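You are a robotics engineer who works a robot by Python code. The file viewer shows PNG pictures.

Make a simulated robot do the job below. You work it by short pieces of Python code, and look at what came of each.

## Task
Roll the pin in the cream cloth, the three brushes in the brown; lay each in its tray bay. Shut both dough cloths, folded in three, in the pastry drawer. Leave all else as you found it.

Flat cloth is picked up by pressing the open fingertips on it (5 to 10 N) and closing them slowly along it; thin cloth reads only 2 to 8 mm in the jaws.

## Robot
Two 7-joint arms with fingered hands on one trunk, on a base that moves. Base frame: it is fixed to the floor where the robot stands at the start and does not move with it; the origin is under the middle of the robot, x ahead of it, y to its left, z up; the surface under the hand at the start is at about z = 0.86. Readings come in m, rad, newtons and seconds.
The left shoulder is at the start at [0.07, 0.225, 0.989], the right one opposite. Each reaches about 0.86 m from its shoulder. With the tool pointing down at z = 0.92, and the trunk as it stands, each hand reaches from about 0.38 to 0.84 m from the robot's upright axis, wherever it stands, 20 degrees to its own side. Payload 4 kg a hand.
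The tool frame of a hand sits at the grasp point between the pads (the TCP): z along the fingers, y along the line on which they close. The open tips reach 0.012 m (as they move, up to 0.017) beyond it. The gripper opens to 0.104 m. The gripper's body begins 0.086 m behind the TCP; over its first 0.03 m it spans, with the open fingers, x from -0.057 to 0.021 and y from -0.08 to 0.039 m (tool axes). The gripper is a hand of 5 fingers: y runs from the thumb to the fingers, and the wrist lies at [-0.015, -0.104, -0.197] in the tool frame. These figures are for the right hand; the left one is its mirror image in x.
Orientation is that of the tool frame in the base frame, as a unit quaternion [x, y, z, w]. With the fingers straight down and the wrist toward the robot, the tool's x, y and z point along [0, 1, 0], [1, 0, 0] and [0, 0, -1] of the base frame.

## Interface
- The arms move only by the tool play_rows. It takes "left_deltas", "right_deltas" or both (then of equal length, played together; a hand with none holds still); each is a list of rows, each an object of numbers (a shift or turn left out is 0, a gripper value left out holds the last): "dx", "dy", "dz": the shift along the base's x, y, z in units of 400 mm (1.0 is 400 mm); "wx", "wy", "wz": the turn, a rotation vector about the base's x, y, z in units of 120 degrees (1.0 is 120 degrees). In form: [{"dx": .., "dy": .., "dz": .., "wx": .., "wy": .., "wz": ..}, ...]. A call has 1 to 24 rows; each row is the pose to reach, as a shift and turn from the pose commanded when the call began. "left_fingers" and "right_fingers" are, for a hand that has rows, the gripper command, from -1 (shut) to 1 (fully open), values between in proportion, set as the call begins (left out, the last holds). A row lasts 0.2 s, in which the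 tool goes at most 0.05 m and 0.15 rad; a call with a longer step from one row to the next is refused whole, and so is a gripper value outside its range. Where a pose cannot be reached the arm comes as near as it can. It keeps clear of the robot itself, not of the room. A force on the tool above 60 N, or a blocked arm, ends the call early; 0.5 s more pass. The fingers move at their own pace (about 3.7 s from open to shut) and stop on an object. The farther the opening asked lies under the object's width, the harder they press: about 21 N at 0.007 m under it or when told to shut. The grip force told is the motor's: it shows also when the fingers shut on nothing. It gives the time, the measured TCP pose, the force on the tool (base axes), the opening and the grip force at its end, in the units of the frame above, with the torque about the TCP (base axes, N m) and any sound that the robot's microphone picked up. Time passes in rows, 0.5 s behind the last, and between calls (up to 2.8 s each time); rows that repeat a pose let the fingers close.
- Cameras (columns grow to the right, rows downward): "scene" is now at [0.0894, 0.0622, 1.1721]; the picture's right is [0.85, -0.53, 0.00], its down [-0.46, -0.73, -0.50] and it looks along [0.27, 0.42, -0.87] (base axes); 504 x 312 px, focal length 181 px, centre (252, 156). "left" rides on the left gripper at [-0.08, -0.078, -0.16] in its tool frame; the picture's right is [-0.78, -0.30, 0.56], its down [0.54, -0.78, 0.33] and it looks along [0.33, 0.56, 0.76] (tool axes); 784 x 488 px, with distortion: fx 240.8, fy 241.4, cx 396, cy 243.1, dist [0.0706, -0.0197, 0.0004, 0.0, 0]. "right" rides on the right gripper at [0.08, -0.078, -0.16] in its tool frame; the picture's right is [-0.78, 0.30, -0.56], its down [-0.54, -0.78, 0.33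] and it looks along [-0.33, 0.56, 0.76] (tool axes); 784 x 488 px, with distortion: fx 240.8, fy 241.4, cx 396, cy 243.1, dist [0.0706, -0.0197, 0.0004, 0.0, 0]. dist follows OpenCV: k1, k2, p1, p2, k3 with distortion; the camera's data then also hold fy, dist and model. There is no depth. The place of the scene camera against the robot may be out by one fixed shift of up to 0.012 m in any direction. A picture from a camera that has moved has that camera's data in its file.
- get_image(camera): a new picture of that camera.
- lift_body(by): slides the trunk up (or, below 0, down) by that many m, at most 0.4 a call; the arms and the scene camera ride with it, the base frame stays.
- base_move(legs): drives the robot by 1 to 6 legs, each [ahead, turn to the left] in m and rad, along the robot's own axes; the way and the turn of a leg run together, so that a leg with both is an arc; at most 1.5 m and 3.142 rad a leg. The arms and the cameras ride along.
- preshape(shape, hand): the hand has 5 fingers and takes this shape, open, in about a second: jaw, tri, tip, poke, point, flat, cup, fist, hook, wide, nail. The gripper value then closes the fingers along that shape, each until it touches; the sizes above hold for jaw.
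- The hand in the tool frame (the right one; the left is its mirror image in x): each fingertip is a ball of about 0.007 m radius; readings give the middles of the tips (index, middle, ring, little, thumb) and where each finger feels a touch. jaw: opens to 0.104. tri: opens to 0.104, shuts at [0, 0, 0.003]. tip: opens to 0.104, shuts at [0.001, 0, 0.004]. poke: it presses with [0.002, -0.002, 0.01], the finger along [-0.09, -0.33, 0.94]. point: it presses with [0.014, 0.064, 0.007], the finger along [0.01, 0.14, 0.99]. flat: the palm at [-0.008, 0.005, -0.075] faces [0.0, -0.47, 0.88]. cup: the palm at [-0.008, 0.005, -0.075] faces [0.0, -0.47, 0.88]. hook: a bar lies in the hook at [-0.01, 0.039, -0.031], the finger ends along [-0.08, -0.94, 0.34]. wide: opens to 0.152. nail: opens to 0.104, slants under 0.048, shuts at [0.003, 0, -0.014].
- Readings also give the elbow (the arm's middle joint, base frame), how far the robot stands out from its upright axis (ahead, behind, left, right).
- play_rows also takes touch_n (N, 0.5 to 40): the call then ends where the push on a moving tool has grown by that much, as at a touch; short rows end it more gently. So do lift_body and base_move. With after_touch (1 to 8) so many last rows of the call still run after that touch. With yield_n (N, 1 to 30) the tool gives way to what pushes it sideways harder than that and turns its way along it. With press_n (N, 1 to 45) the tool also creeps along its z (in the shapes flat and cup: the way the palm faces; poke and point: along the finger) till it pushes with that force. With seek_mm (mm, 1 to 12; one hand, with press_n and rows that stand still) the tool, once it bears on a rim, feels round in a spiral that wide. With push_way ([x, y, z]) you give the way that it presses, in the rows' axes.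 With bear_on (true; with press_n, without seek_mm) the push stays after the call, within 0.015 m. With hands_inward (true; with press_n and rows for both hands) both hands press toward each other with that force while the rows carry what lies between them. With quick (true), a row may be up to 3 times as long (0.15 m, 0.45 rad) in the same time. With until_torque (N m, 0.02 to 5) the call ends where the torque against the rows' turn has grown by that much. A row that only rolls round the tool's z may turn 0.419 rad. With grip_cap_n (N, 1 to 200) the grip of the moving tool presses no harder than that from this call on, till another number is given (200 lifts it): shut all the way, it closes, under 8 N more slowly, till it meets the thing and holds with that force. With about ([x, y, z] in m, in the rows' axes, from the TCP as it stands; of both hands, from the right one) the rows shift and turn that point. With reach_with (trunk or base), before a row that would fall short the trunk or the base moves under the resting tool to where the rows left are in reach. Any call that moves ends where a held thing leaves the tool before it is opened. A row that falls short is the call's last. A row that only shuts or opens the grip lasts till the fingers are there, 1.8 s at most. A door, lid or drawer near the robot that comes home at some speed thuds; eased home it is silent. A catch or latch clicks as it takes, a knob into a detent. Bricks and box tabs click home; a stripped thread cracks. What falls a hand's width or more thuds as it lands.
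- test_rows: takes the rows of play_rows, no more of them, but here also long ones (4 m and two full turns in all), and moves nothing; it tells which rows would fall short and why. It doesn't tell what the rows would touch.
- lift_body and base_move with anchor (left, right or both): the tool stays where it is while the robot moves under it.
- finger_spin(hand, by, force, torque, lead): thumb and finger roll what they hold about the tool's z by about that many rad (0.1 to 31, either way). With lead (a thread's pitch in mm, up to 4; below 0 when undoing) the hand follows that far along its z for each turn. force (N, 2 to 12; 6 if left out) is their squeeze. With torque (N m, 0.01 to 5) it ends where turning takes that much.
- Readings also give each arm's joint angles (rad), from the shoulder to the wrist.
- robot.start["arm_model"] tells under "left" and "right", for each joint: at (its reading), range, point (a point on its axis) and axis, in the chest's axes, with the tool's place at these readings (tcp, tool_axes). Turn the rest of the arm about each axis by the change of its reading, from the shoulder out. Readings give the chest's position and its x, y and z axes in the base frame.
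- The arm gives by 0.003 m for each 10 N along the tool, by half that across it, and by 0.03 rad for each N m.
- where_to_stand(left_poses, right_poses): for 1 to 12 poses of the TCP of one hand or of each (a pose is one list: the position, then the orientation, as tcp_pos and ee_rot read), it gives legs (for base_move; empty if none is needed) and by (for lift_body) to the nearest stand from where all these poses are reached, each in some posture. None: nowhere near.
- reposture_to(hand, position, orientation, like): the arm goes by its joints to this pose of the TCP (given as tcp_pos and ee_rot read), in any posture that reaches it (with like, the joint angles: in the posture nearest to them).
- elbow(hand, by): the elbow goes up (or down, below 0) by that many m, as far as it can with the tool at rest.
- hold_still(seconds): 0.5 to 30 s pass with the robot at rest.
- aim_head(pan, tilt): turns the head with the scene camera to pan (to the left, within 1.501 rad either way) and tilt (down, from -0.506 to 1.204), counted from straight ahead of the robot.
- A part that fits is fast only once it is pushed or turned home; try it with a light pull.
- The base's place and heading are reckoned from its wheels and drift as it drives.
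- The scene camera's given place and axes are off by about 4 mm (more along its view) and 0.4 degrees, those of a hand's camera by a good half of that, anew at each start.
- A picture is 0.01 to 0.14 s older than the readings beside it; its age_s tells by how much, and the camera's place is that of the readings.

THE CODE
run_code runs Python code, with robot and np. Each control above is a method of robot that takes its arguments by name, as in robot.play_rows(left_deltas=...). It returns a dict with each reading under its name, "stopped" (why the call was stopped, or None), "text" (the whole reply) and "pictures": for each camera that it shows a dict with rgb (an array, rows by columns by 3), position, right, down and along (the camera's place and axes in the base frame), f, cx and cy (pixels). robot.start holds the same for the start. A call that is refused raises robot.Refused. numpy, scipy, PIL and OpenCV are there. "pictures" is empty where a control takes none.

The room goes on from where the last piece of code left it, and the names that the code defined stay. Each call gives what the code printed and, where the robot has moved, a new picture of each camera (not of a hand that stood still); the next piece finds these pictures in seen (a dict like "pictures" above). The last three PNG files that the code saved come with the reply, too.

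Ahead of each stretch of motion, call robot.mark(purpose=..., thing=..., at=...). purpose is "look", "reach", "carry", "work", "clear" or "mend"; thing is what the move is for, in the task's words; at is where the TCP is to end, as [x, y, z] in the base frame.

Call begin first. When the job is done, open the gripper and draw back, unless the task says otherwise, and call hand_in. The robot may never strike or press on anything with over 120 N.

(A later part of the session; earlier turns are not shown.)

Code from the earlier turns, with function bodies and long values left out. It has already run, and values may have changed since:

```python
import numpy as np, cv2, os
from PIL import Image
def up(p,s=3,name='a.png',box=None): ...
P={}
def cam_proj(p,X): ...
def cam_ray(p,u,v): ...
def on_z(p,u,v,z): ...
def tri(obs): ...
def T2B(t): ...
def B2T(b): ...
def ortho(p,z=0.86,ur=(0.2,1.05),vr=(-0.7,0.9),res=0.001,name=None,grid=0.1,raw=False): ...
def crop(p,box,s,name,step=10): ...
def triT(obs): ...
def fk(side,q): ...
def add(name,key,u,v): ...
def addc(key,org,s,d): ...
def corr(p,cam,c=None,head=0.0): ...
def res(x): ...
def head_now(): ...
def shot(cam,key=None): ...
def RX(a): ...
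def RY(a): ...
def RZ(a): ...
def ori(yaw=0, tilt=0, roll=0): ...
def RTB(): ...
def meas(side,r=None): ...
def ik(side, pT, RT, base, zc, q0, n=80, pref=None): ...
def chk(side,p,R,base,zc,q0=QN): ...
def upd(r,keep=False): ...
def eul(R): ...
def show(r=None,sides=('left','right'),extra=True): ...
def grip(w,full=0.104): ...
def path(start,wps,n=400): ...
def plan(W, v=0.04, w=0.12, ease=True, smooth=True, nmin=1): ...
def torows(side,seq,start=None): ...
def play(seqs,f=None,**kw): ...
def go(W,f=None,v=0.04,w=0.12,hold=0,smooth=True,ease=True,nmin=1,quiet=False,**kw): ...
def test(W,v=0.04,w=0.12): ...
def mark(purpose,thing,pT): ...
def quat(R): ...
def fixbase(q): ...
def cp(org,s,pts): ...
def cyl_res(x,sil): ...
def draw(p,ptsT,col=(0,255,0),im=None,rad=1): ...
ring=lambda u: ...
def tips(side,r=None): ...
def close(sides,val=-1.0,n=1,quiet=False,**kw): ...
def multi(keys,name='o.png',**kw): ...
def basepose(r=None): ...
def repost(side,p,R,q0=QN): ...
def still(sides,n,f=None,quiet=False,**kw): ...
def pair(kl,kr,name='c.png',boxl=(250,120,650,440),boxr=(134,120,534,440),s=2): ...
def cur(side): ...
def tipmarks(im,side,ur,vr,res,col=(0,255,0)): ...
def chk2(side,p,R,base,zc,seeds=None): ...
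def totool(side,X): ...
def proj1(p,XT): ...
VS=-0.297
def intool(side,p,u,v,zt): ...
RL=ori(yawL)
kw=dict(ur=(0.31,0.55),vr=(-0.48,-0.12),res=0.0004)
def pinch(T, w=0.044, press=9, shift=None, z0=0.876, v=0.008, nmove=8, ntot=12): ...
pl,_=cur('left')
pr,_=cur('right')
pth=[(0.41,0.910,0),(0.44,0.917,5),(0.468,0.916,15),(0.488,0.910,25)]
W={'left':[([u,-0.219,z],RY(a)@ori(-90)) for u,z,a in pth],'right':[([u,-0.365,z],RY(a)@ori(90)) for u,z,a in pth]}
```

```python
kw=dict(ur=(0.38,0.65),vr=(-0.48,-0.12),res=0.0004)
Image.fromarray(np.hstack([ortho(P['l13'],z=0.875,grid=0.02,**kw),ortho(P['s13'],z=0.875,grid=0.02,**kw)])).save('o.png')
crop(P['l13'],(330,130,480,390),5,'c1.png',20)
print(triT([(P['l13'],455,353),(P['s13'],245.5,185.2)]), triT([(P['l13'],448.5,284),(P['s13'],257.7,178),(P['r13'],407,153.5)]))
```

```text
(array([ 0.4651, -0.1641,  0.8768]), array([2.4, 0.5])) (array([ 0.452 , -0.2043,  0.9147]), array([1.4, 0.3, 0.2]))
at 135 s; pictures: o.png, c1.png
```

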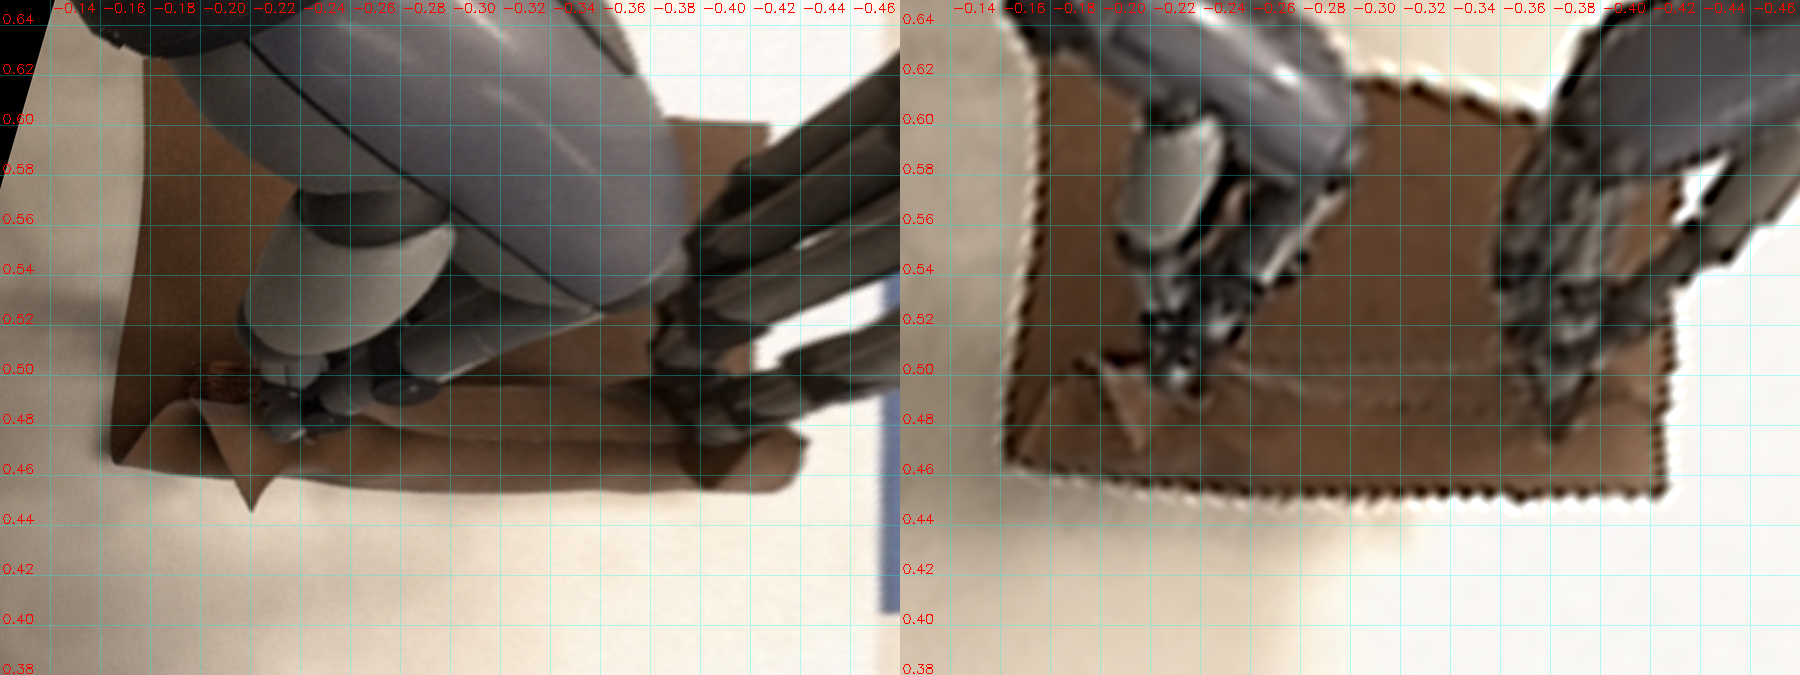

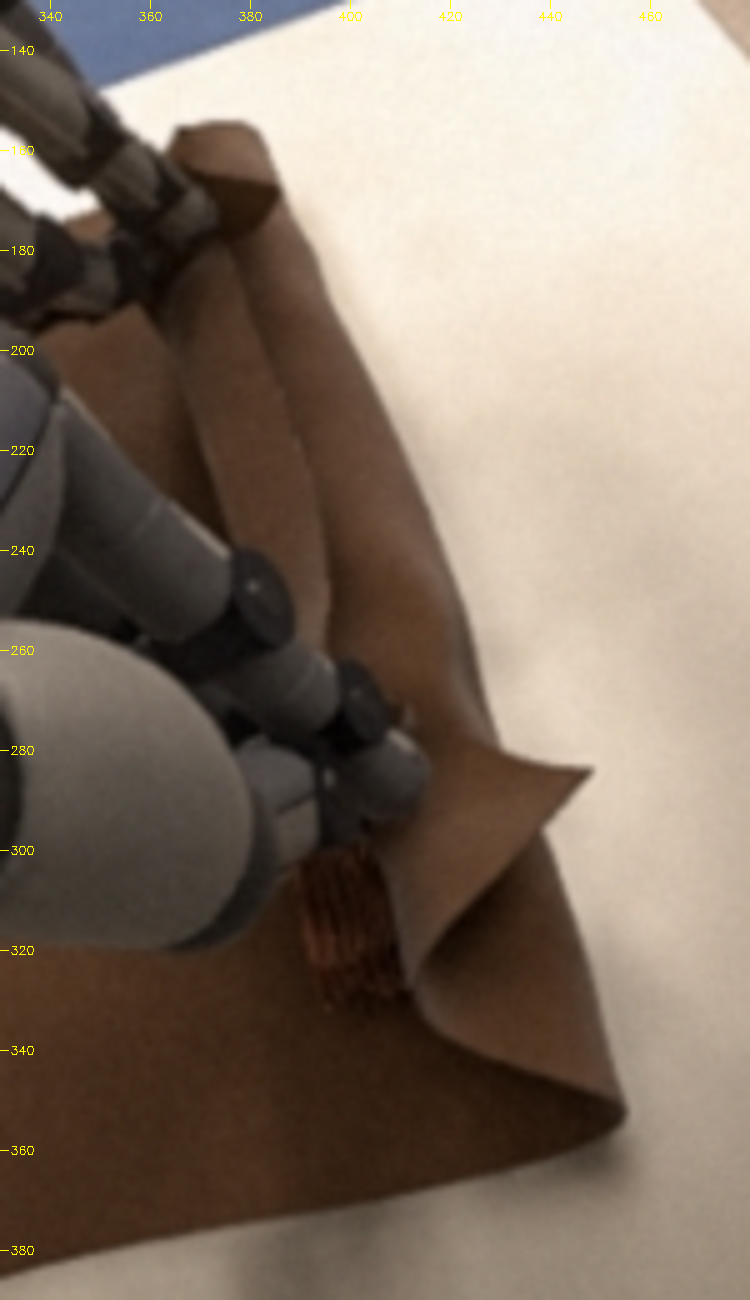

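```python
mark('clear','the near flap of the brown cloth',[0.51,-0.38,0.94])
seqs={}
for s,sg in (('left',1),('right',-1)):
    p,R=cur(s); seqs[s]=[(p+np.array([0.006,sg*0.012,0])*min(1,(i+1)/4),R) for i in range(5)]
r=play(seqs,{'left':grip(0.03),'right':grip(0.03)})
mark('reach','the far corners of the brown cloth',[0.598,-0.39,0.91])
W={'left':[([0.503,-0.205,0.935],RY(18)@ori(-90)),([0.56,-0.206,0.935],RY(-5)@ori(-90))],'right':[([0.503,-0.38,0.935],RY(15)@ori(90)),([0.555,-0.39,0.935],RY(-8)@ori(88))]}
r=go(W,f={'left':grip(0.044),'right':grip(0.044)},v=0.02,w=0.1)
shot('right','r14');shot('left','l14');shot('scene','s14')
kw=dict(ur=(0.4,0.67),vr=(-0.48,-0.12),res=0.0004)
Image.fromarray(np.hstack([ortho(P['l14'],z=0.861,grid=0.02,**kw),ortho(P['r14'],z=0.861,grid=0.02,**kw)])).save('o.png')
test({'left':[([0.606,-0.208,0.872],RY(-3)@ori(-90))],'right':[([0.596,-0.392,0.872],RY(-5)@ori(88))]});
```

```text
t 137.8 stopped None base [ 0.079 -0.001] -0.342 zc 1.2683
  left [ 0.5604 -0.2064  0.9352] ytr [-89.9  -0.1   5. ] F [ 1.1  0.1 -1.5] w 0.041 g 0.0 el [0.54 0.2  1.18] q [ 1.3   0.44 -1.63  1.65  1.2  -0.78  0.04]
  right [ 0.5546 -0.3905  0.9347] ytr [88.   0.1 -7.6] F [-0.5  0.6 -0.3] w 0.0437 g 0.0 el [ 0.23 -0.48  1.11] q [ 0.91  0.59 -0.75  1.19  1.56 -1.55 -1.56]
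   > left joints allow a turn about the tool's z of: [2.618, -2.967]
   > right joints allow a turn about the tool's z of: [3.491, -1.745]
TEST 2 every row is in reach
left fingertips at the last pose, as now bent (base frame): [[0.644, -0.03, 0.867], [0.66, -0.025, 0.868], [0.675, -0.02, 0.873], [0.689, -0.017, 0.886], [0.631, 0.028, 0.869]]
right fingertips at the last pose, as now bent (base frame): [[0.677, -0.151, 0.868], [0.693, -0.146, 0.869], [0.709, -0.141, 0.874], [0.722, -0.134, 0.888], [0.7, -0.205, 0.869]]
at 138 s; pictures: scene, right, left, o.png
```

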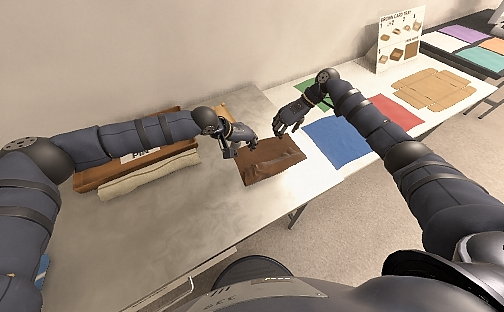

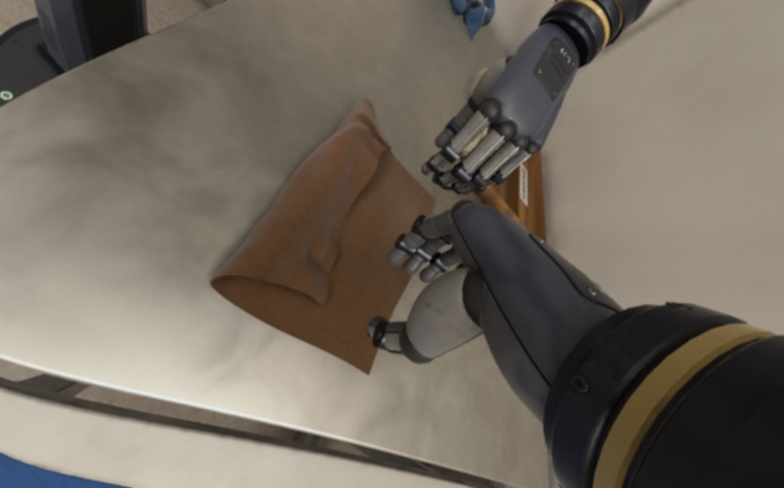

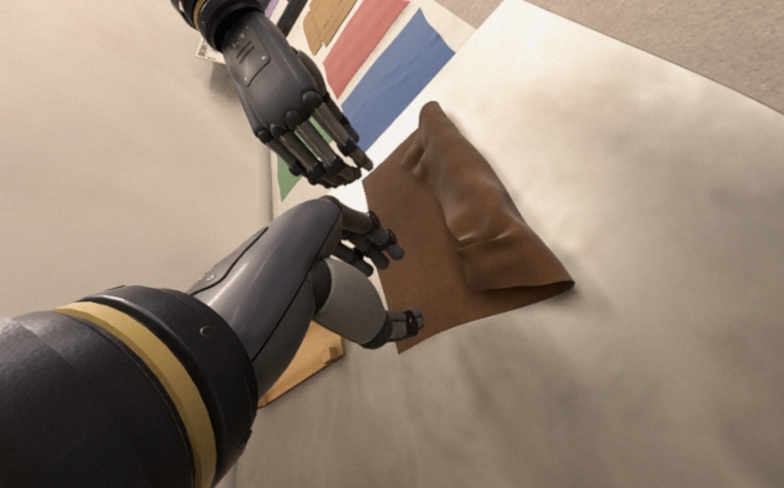

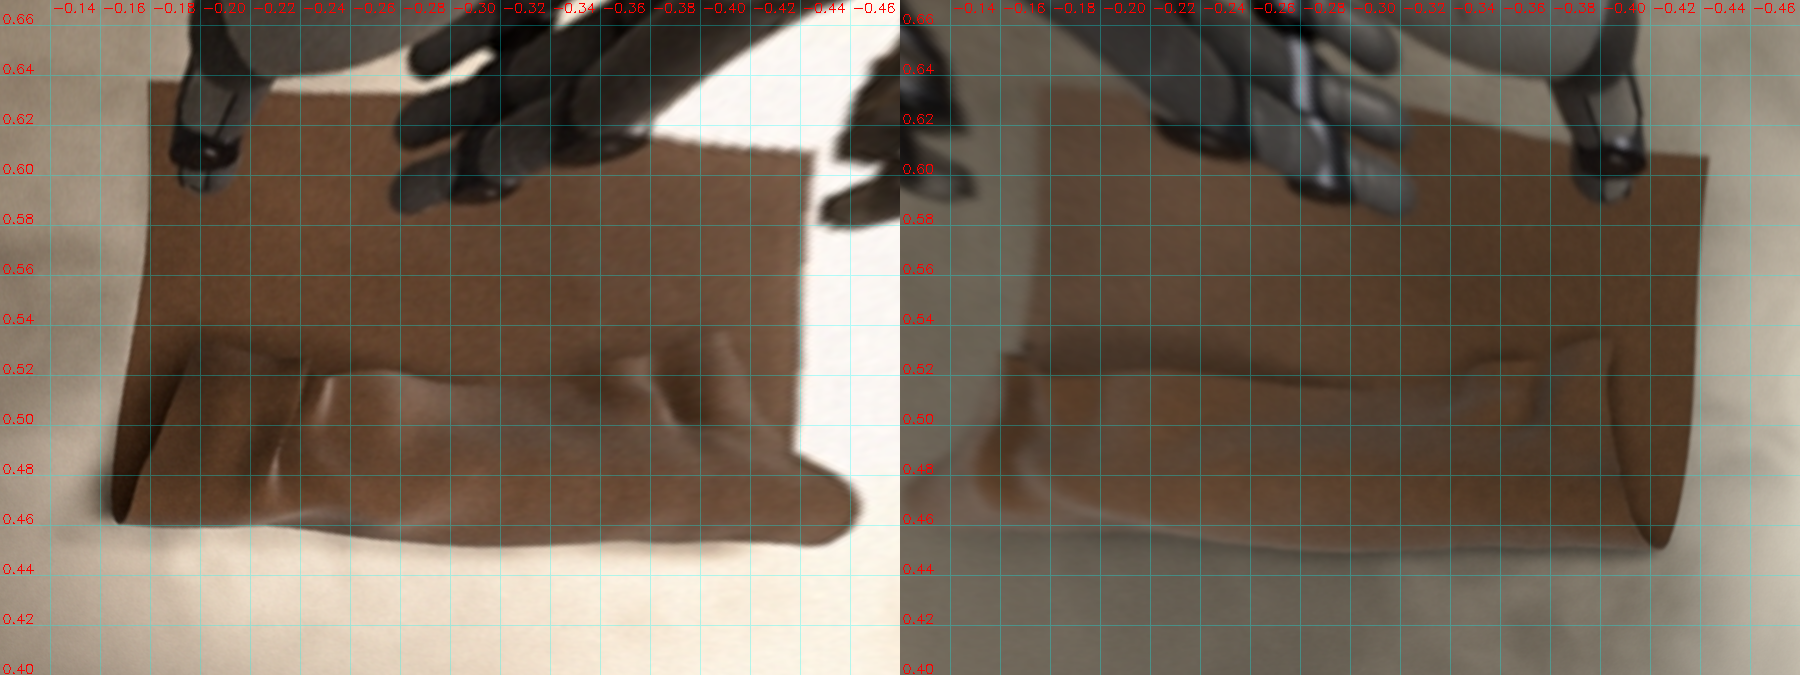

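```python
RLf=RY(-2)@ori(-95); RRf=RY(-4)@ori(85)
mark('reach','the far corners of the brown cloth',[0.593,-0.401,0.873])
r=go({'left':[([0.612,-0.22,0.90],RLf)],'right':[([0.589,-0.40,0.90],RRf)]},v=0.025,quiet=True)
mark('work','wind the rest of the brown cloth round the brushes',[0.432,-0.367,0.893])
r=pinch({'left':([0.616,-0.2215],RLf),'right':([0.593,-0.401],RRf)},shift=0.019)
pl,_=cur('left'); pr,_=cur('right')
r=go({'left':[(pl+[-0.018,0.002,0.03],RY(-10)@ori(-95))],'right':[(pr+[-0.018,0.001,0.03],RY(-10)@ori(85))]},v=0.01)
```

```text
left pressed z 0.8728 F 9.3
right pressed z 0.8727 F 10.0
t 145.4 stopped None base [ 0.079 -0.001] -0.342 zc 1.2691
  left [ 0.6151 -0.2418  0.8725] ytr [-94.9   0.1   2.1] F [ 3.6 -2.6  8.8] w 0.0 g 20.4 el [0.53 0.14 1.15] q [ 1.19  0.24 -1.57  1.14  1.57 -0.74 -0.56]
  right [ 0.596  -0.3815  0.8732] ytr [85.1  0.5 -4.1] F [0.2 1.4 8.4] w 0.0 g 21.2 el [ 0.29 -0.43  1.11] q [ 0.98  0.37 -0.8   0.75  1.49 -1.49 -1.72]
   > left_mean force: [3.32, 0.1, 9.02]
   > right_mean force: [-1.33, 1.28, 8.96]
   > right_touch: [-, -, -, -, [0.0034, -0.012, 0.0125]]
   > left joints allow a turn about the tool's z of: [0.698, -2.443]
   > right joints allow a turn about the tool's z of: [4.189, -0.349]
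t 147.0 stopped None base [ 0.079 -0.001] -0.342 zc 1.269
  left [ 0.5977 -0.2384  0.8962] ytr [-94.7  -1.5  10. ] F [ 0.5 -0.6  0.4] w 0.0 g 9.6 el [0.54 0.16 1.17] q [ 1.26  0.3  -1.66  1.39  1.26 -0.71 -0.22]
  right [ 0.5768 -0.3806  0.8981] ytr [85.3  0.9 -9.4] F [-0.5 -1.3 -1. ] w 0.0 g 20.2 el [ 0.24 -0.46  1.09] q [ 0.87  0.51 -0.74  1.09  1.51 -1.46 -1.61]
   > left joints allow a turn about the tool's z of: [1.396, -2.443]
   > right joints allow a turn about the tool's z of: [3.84, -1.571]
at 147 s; pictures: scene, right, left
```

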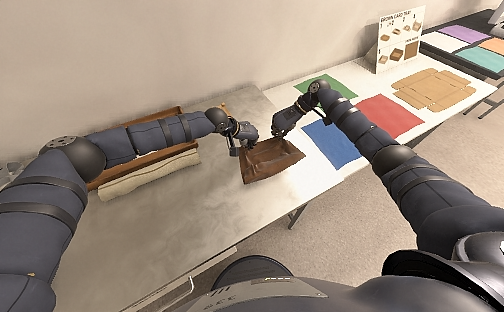

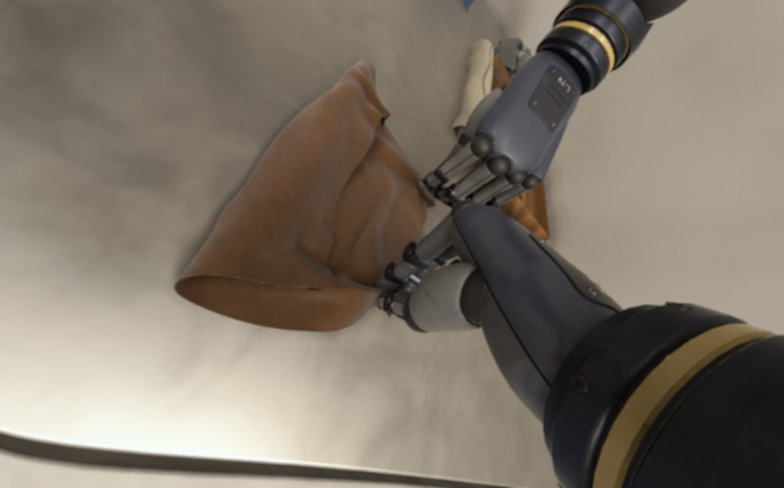

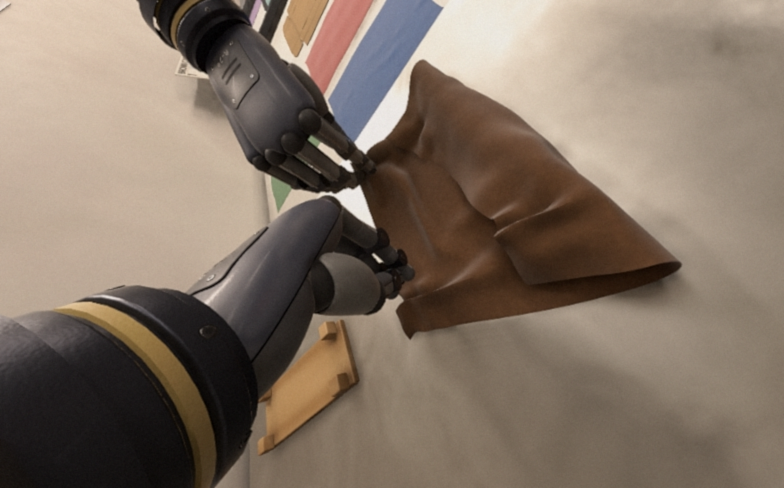

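```python
shot('right','r14');shot('left','l14');shot('scene','s14')
kw=dict(ur=(0.42,0.68),vr=(-0.46,-0.12),res=0.0004)
Image.fromarray(np.hstack([tipmarks(ortho(P['l14'],z=0.861,grid=0.02,**kw),'left',**kw),ortho(P['s14'],z=0.861,grid=0.02,**kw)])).save('o.png')
crop(P['l14'],(330,130,560,360),5,'c1.png',20)
print(r['left_fingertips'],r['right_fingertips'])
```

```text
[[-0.008, 0.0064, 0.0036], [0.0113, -0.0007, 0.0017], [0.027, 0.0033, 0.0016], [0.042, 0.0047, -0.0125], [-0.0007, 0.007, -0.0005]] [[0.0067, 0.0035, 0.0049], [-0.0117, 0.0033, 0.0041], [-0.0283, 0.0007, 0.0015], [-0.0428, 0.002, -0.0124], [-0.0005, -0.0076, 0.0043]]
at 147 s; pictures: o.png, c1.png
```

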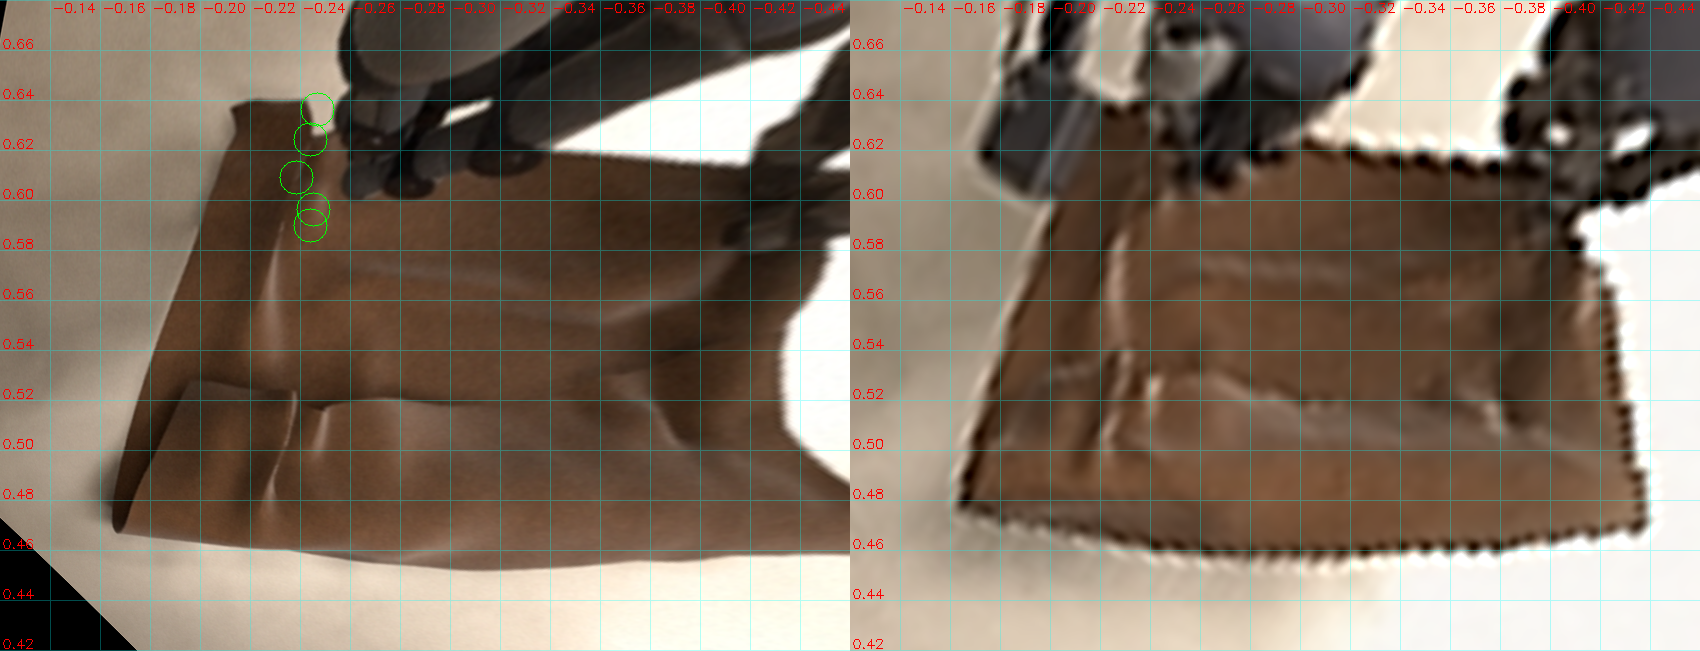

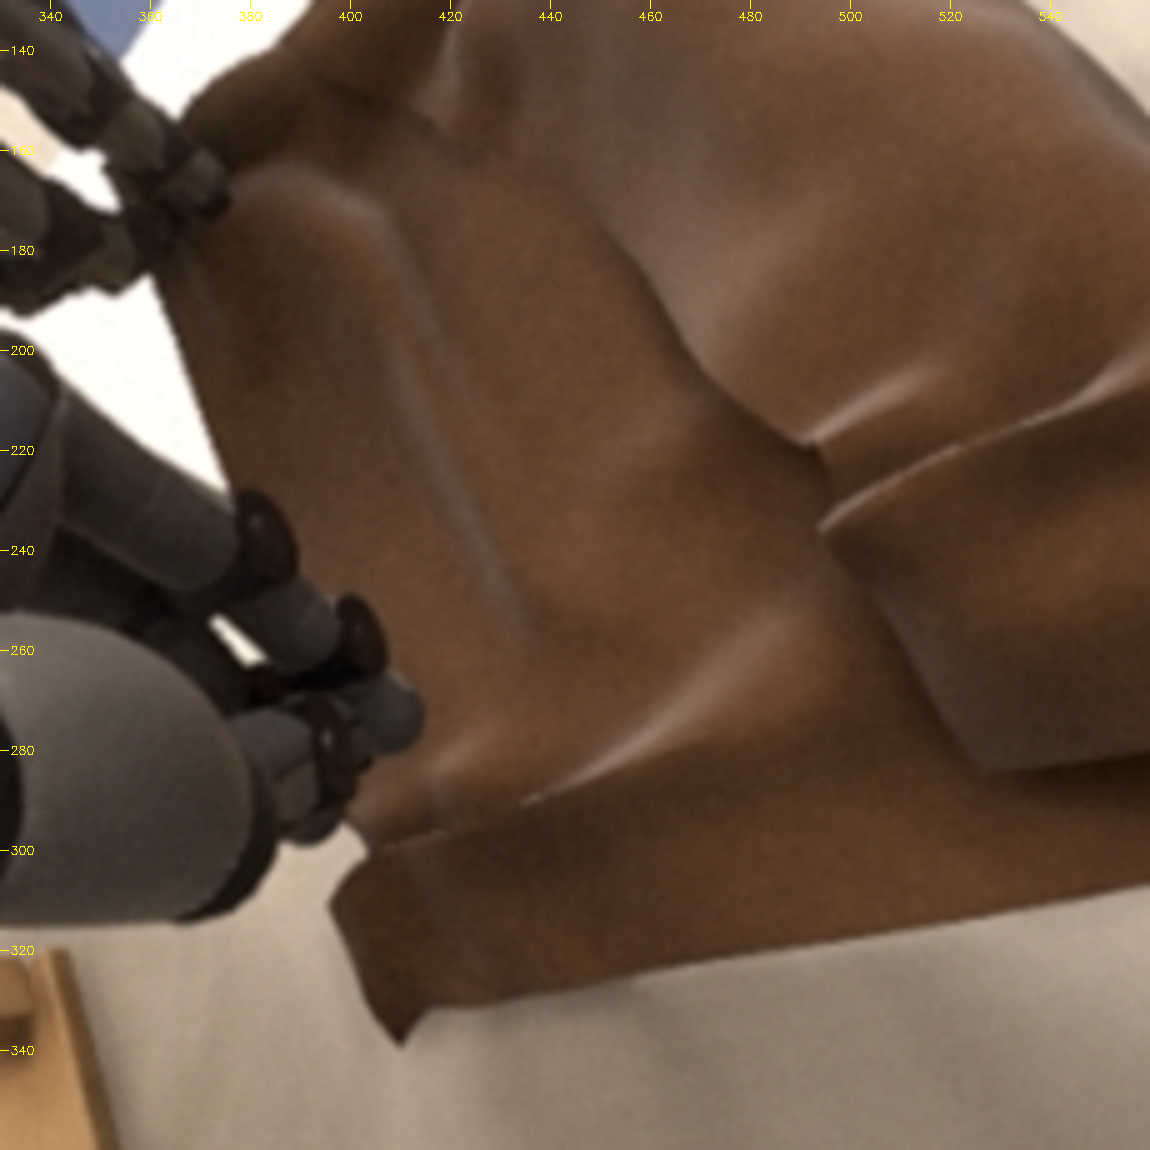

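```python
mark('mend','the left pinch on the brown cloth that slipped',[0.602,-0.256,0.872])
RLf=ori(-97)
r=go({'left':[([0.602,-0.2365,0.893],RLf)]},f={'left':grip(0.042)},v=0.008,nmin=7,quiet=True)
r=pinch({'left':([0.603,-0.2365],RLf)},w=0.042,shift=0.014)
print(r['left_fingertips'])
pl,_=cur('left')
r=go({'left':[(pl+[-0.016,0.006,0.03],RY(-10)@ori(-95))]},v=0.01)
print(r['left_fingertips'])
shot('right','r14');shot('left','l14')
pair('l14','r14',boxl=(300,50,700,380),boxr=(140,50,540,380),s=2)
```

```text
left pressed z 0.8724 F 8.5
t 154.9 stopped None base [ 0.079 -0.001] -0.342 zc 1.2684
  left [ 0.6004 -0.2524  0.8732] ytr [-97.3  -0.    0. ] F [-0.7 -0.7  7.8] w 0.0 g 21.4 el [0.52 0.13 1.15] q [ 1.19  0.21 -1.57  1.11  1.62 -0.77 -0.6 ]
   > left_mean force: [-0.13, 0.09, 9.04]
   > right_mean force: [-0.66, 0.53, 0.11]
   > left joints allow a turn about the tool's z of: [0.698, -2.443]
[[-0.0066, 0.0062, 0.0053], [0.0132, 0.0033, 0.0039], [0.0282, -0.0001, -0.0001], [0.0429, 0.002, -0.0125], [-0.0001, -0.0061, 0.0022]]
t 156.4 stopped None base [ 0.079 -0.001] -0.342 zc 1.2684
  left [ 0.5852 -0.2439  0.8979] ytr [-94.8  -1.    9.8] F [-0.7 -0.7 -0.5] w 0.0 g 21.0 el [0.54 0.16 1.17] q [ 1.28  0.3  -1.68  1.42  1.24 -0.7  -0.16]
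   > left joints allow a turn about the tool's z of: [1.396, -2.443]
[[-0.0075, 0.0054, 0.0053], [0.0129, 0.0033, 0.0046], [0.0282, -0.0001, -0.0001], [0.0429, 0.002, -0.0125], [0.0011, -0.0049, 0.0024]]
at 156 s; pictures: scene, left, c.png
```

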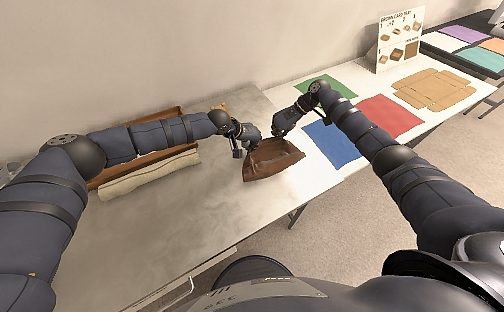

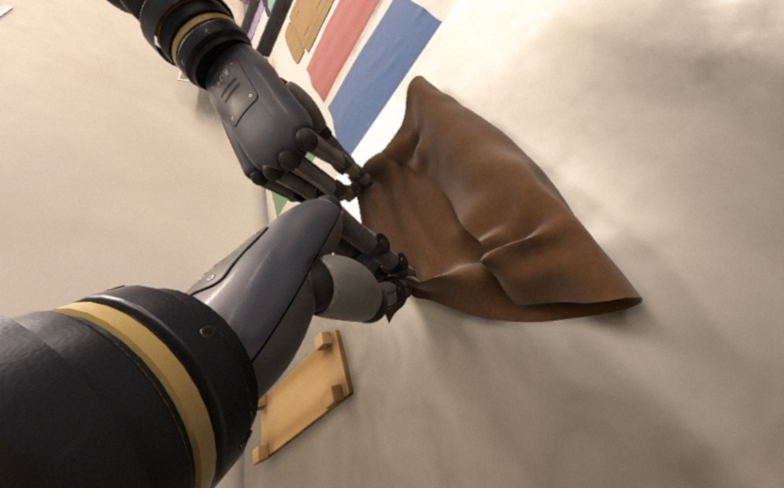

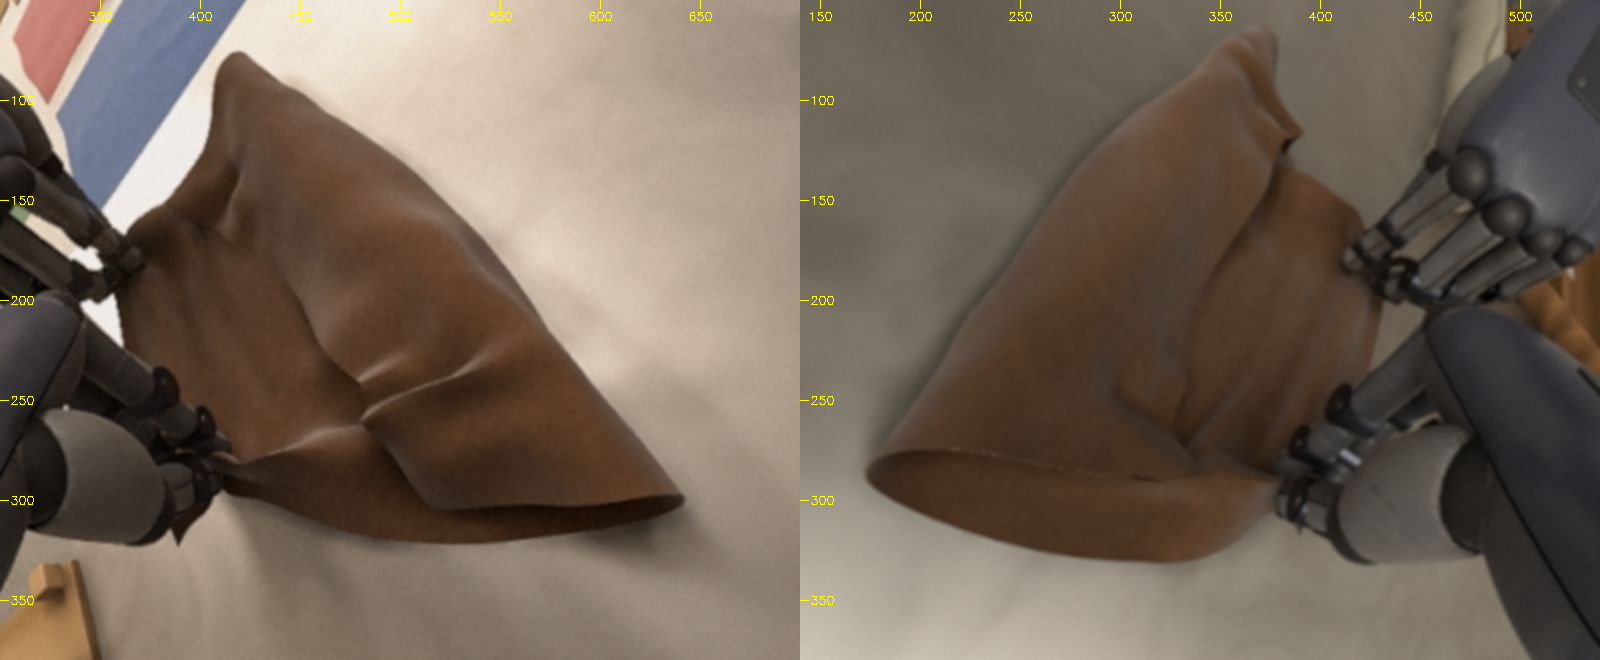

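```python
mark('work','wind the rest of the brown cloth round the brushes',[0.435,-0.366,0.895])
pth=[(0.045,0.932,22,-0.308),(0.0,0.938,34,-0.303),(-0.033,0.920,45,-0.30),(-0.052,0.898,48,-0.298)]
W={'left':[([0.50+a,vc+0.0675,z],RY(-t)@ori(-93)) for a,z,t,vc in pth],'right':[([0.49+a,vc-0.0675,z],RY(-t)@ori(87)) for a,z,t,vc in pth]}
test(W)
r=go(W,v=0.013,w=0.07)
shot('right','r14');shot('left','l14');shot('scene','s14')
pair('l14','r14',boxl=(260,110,560,410),boxr=(230,110,530,410),s=2.6)
crop(P['s14'],(210,110,350,230),8,'c2.png');
```

```text
TEST 7 every row is in reach
left fingertips at the last pose, as now bent (base frame): [[0.499, -0.079, 0.888], [0.512, -0.073, 0.904], [0.517, -0.069, 0.918], [0.519, -0.071, 0.937], [0.5, -0.069, 0.897]]
right fingertips at the last pose, as now bent (base frame): [[0.531, -0.2, 0.889], [0.542, -0.198, 0.903], [0.552, -0.199, 0.918], [0.552, -0.198, 0.938], [0.538, -0.211, 0.895]]
t 159.7 stopped None base [ 0.079 -0.001] -0.342 zc 1.2678
  left [ 0.4481 -0.2317  0.8974] ytr [-91.8  -2.3  47.8] F [ 0.5 -0.4 -0.2] w 0.0 g 20.9 el [0.5  0.11 1.12] q [ 1.12  0.12 -1.94  1.93 -0.01 -1.4   0.59]
  right [ 0.4382 -0.3665  0.8978] ytr [ 87.9   2.5 -48. ] F [-1.8  0.5  0.1] w 0.0 g 21.2 el [-0.01 -0.49  1.07] q [-0.05  0.96 -0.3   1.92  1.74 -0.77 -2.12]
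   > left joints allow a turn about the tool's z of: [1.92, -1.571]
   > right joints allow a turn about the tool's z of: [3.142, -3.491]
at 160 s; pictures: scene, right, left, c.png, c2.png
```

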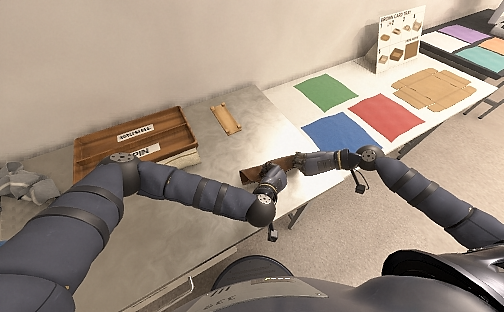

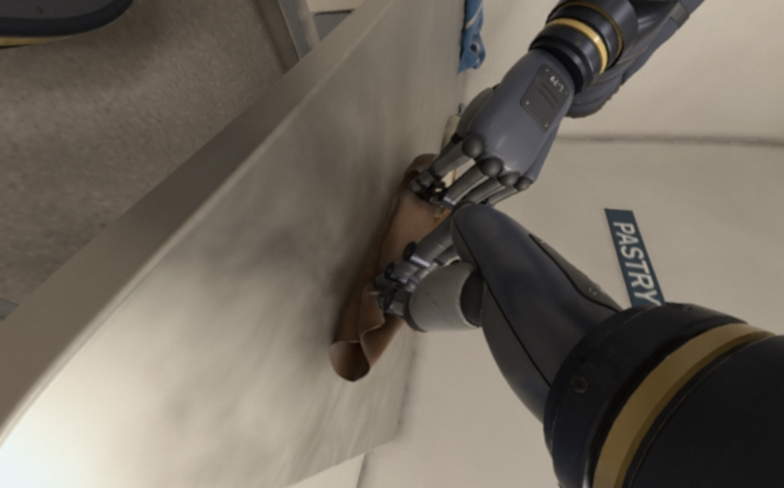

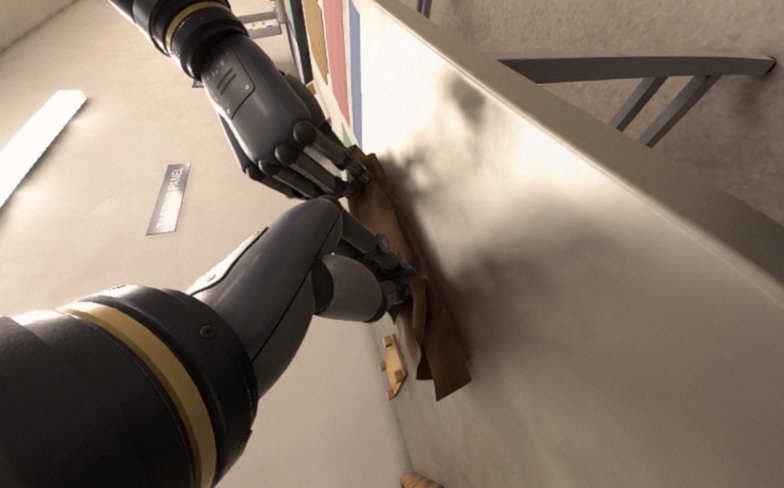

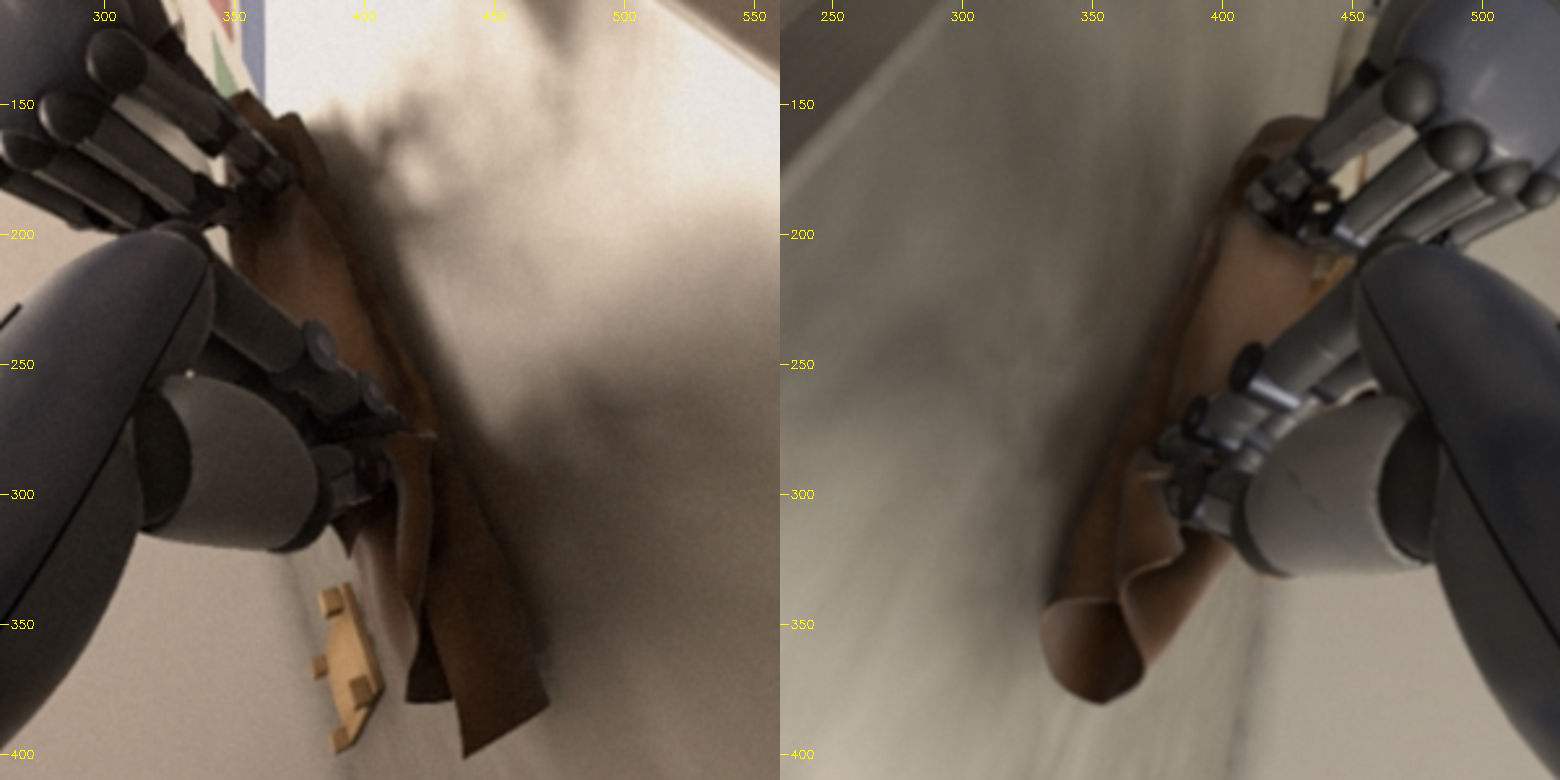

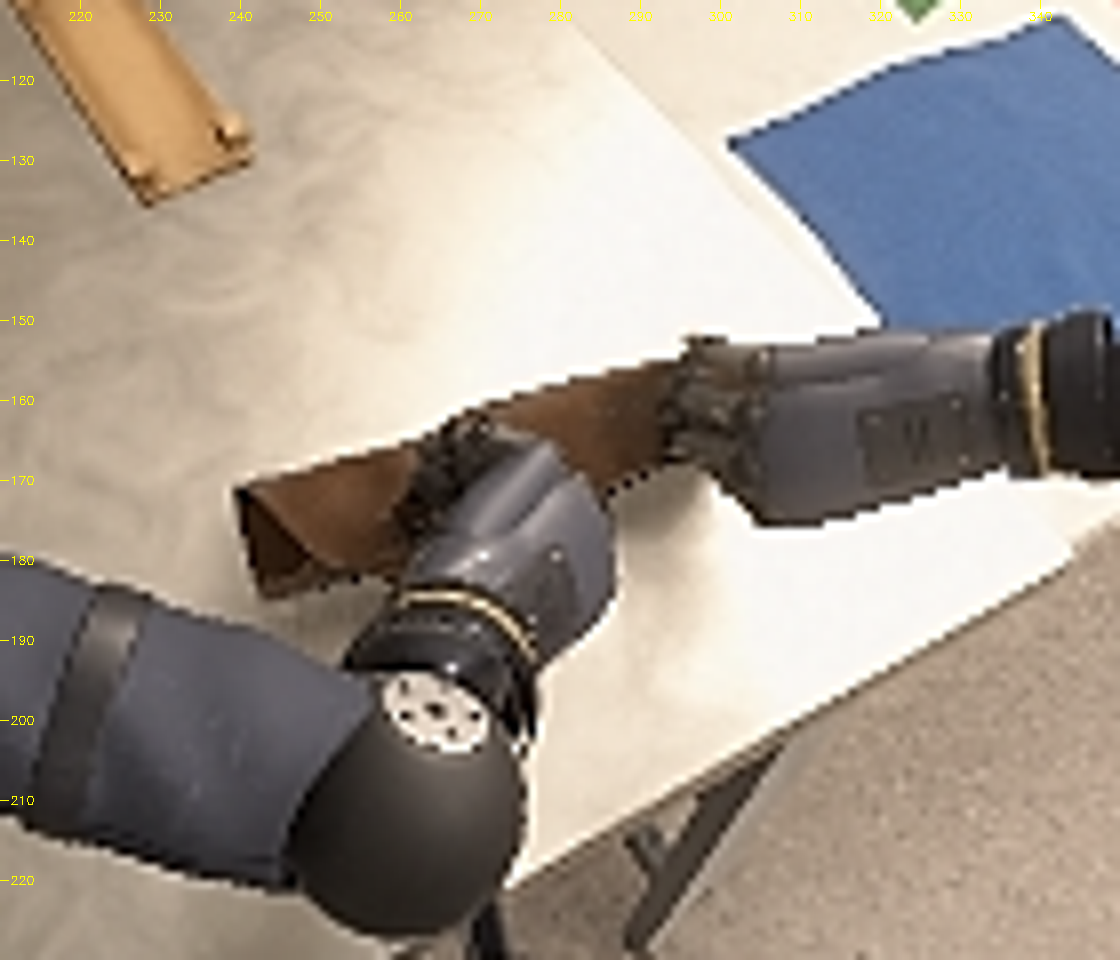

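```python
kw=dict(ur=(0.38,0.6),vr=(-0.48,-0.12),res=0.0004)
ortho(P['s14'],z=0.878,grid=0.02,name='o.png',**kw)
print(triT([(P['l14'],470,380),(P['s14'],243.2,185)]), triT([(P['l14'],416,380),(P['s14'],239.2,171)]))
for px in [(239.2,171),(255,166.5),(275,160.5),(294,155.3)]: print(B2T(on_z(P['s14'],*px,0.882)))
```

```text
(array([ 0.4731, -0.1574,  0.8687]), array([0.5, 0.1])) (array([ 0.5163, -0.17  ,  0.8963]), array([7. , 1.5]))
[ 0.5242 -0.1676  0.882 ]
[ 0.513  -0.2276  0.882 ]
[ 0.4994 -0.3072  0.882 ]
[ 0.484  -0.3847  0.882 ]
at 160 s; pictures: o.png
```

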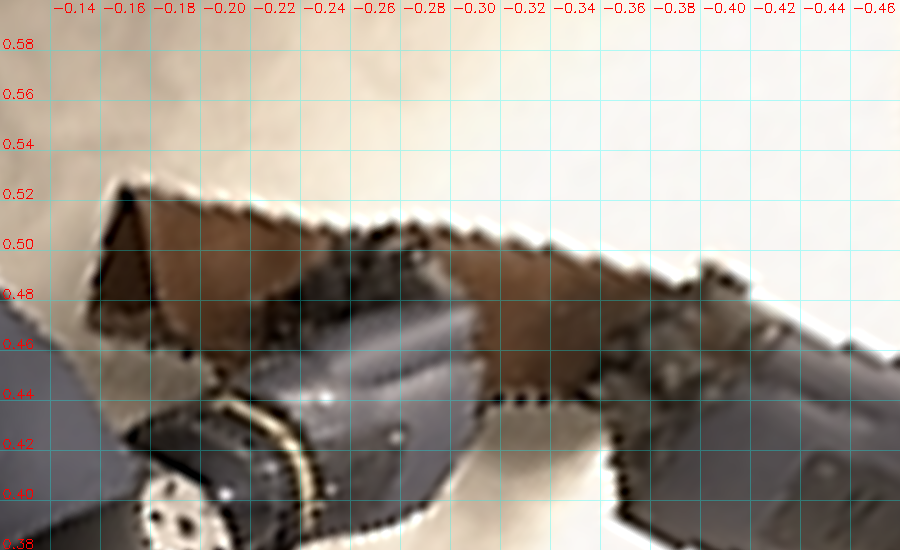

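```python
RLe=RY(-48)@ori(-93); RRe=RY(-48)@ori(87)
r=go({'left':[([0.436,-0.2305,0.887],RLe)],'right':[([0.430,-0.3665,0.887],RRe)]},v=0.006)
mark('clear','the brush roll',[0.41,-0.40,0.94])
seqs={}
for s,sg in (('left',1),('right',-1)):
    p,R=cur(s); seqs[s]=[(p+np.array([-0.012,sg*0.016,0.002])*min(1,(i+1)/5),R) for i in range(6)]
r=play(seqs,{'left':grip(0.036),'right':grip(0.036)})
W={'left':[([0.40,-0.20,0.925],RY(-40)@ori(-90)),([0.47,0.0,0.965],ori(-45,10))],'right':[([0.395,-0.40,0.925],RY(-40)@ori(87)),([0.42,-0.38,0.955],ori(45,5))]}
test(W)
r=go(W,f={'left':grip(0.07),'right':grip(0.07)},v=0.035,w=0.12)
shot('right','r15');shot('left','l15');shot('scene','s15')
kw=dict(ur=(0.36,0.6),vr=(-0.48,-0.12),res=0.0004)
Image.fromarray(np.hstack([ortho(P['r15'],z=0.875,grid=0.02,**kw),ortho(P['s15'],z=0.875,grid=0.02,**kw)])).save('o.png')
```

```text
t 161.2 stopped None base [ 0.079 -0.001] -0.342 zc 1.2678
  left [ 0.4358 -0.2297  0.8868] ytr [-91.8  -2.3  47.8] F [1.2 0.5 0.1] w 0.0 g 20.8 el [0.5  0.1  1.11] q [ 1.08  0.1  -1.96  1.92 -0.04 -1.42  0.6 ]
  right [ 0.4304 -0.3661  0.8876] ytr [ 88.    1.8 -48.2] F [-1.1  0.2 -0.8] w 0.0 g 21.6 el [-0.02 -0.49  1.07] q [-0.09  0.96 -0.3   1.92  1.74 -0.75 -2.15]
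   > left joints allow a turn about the tool's z of: [1.92, -1.571]
   > right joints allow a turn about the tool's z of: [2.967, -3.665]
TEST 11 left hand would fall short: row 8, 9, 10, 11 (row 8: joint 4 at its end (1 is at the shoulder); short by 0.007 m and 0.017 rad; the last pose is in reach with the trunk moved by 0.05 m; with reach_with the robot looks for a place from which the rows are in reach)
left fingertips at the last pose, as now bent (base frame): [[0.465, 0.135, 0.965], [0.472, 0.15, 0.965], [0.479, 0.166, 0.969], [0.486, 0.179, 0.982], [0.422, 0.163, 0.957]]
right fingertips at the last pose, as now bent (base frame): [[0.526, -0.198, 0.953], [0.541, -0.205, 0.953], [0.556, -0.213, 0.957], [0.57, -0.219, 0.969], [0.509, -0.246, 0.95]]
t 165.4 stopped None base [ 0.079 -0.001] -0.342 zc 1.2684
  left [ 0.4239 -0.0822  0.9602] ytr [-59.5  10.5  13.1] F [ 1.5 -1.5  0.3] w 0.0694 g 0.0 el [0.49 0.28 1.1 ] q [ 0.93  0.64 -1.64  2.51  0.06 -1.52  1.04]
  right [ 0.4034 -0.392   0.9527] ytr [ 57.2   7.4 -11.7] F [-1.9  0.1 -0.1] w 0.0698 g 0.0 el [ 0.01 -0.53  1.14] q [ 0.16  1.18 -0.37  2.03  1.64 -0.92 -1.01]
   > left hand out of reach, approached as far as the arm can: row 8 (row 8: joint 4 at its end (1 is at the shoulder); short by 0.004 m and 0.017 rad)
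   > left joints allow a turn about the tool's z of: [4.887, -1.396]
   > right joints allow a turn about the tool's z of: [2.793, -2.967]
at 165 s; pictures: scene, right, left, o.png
```

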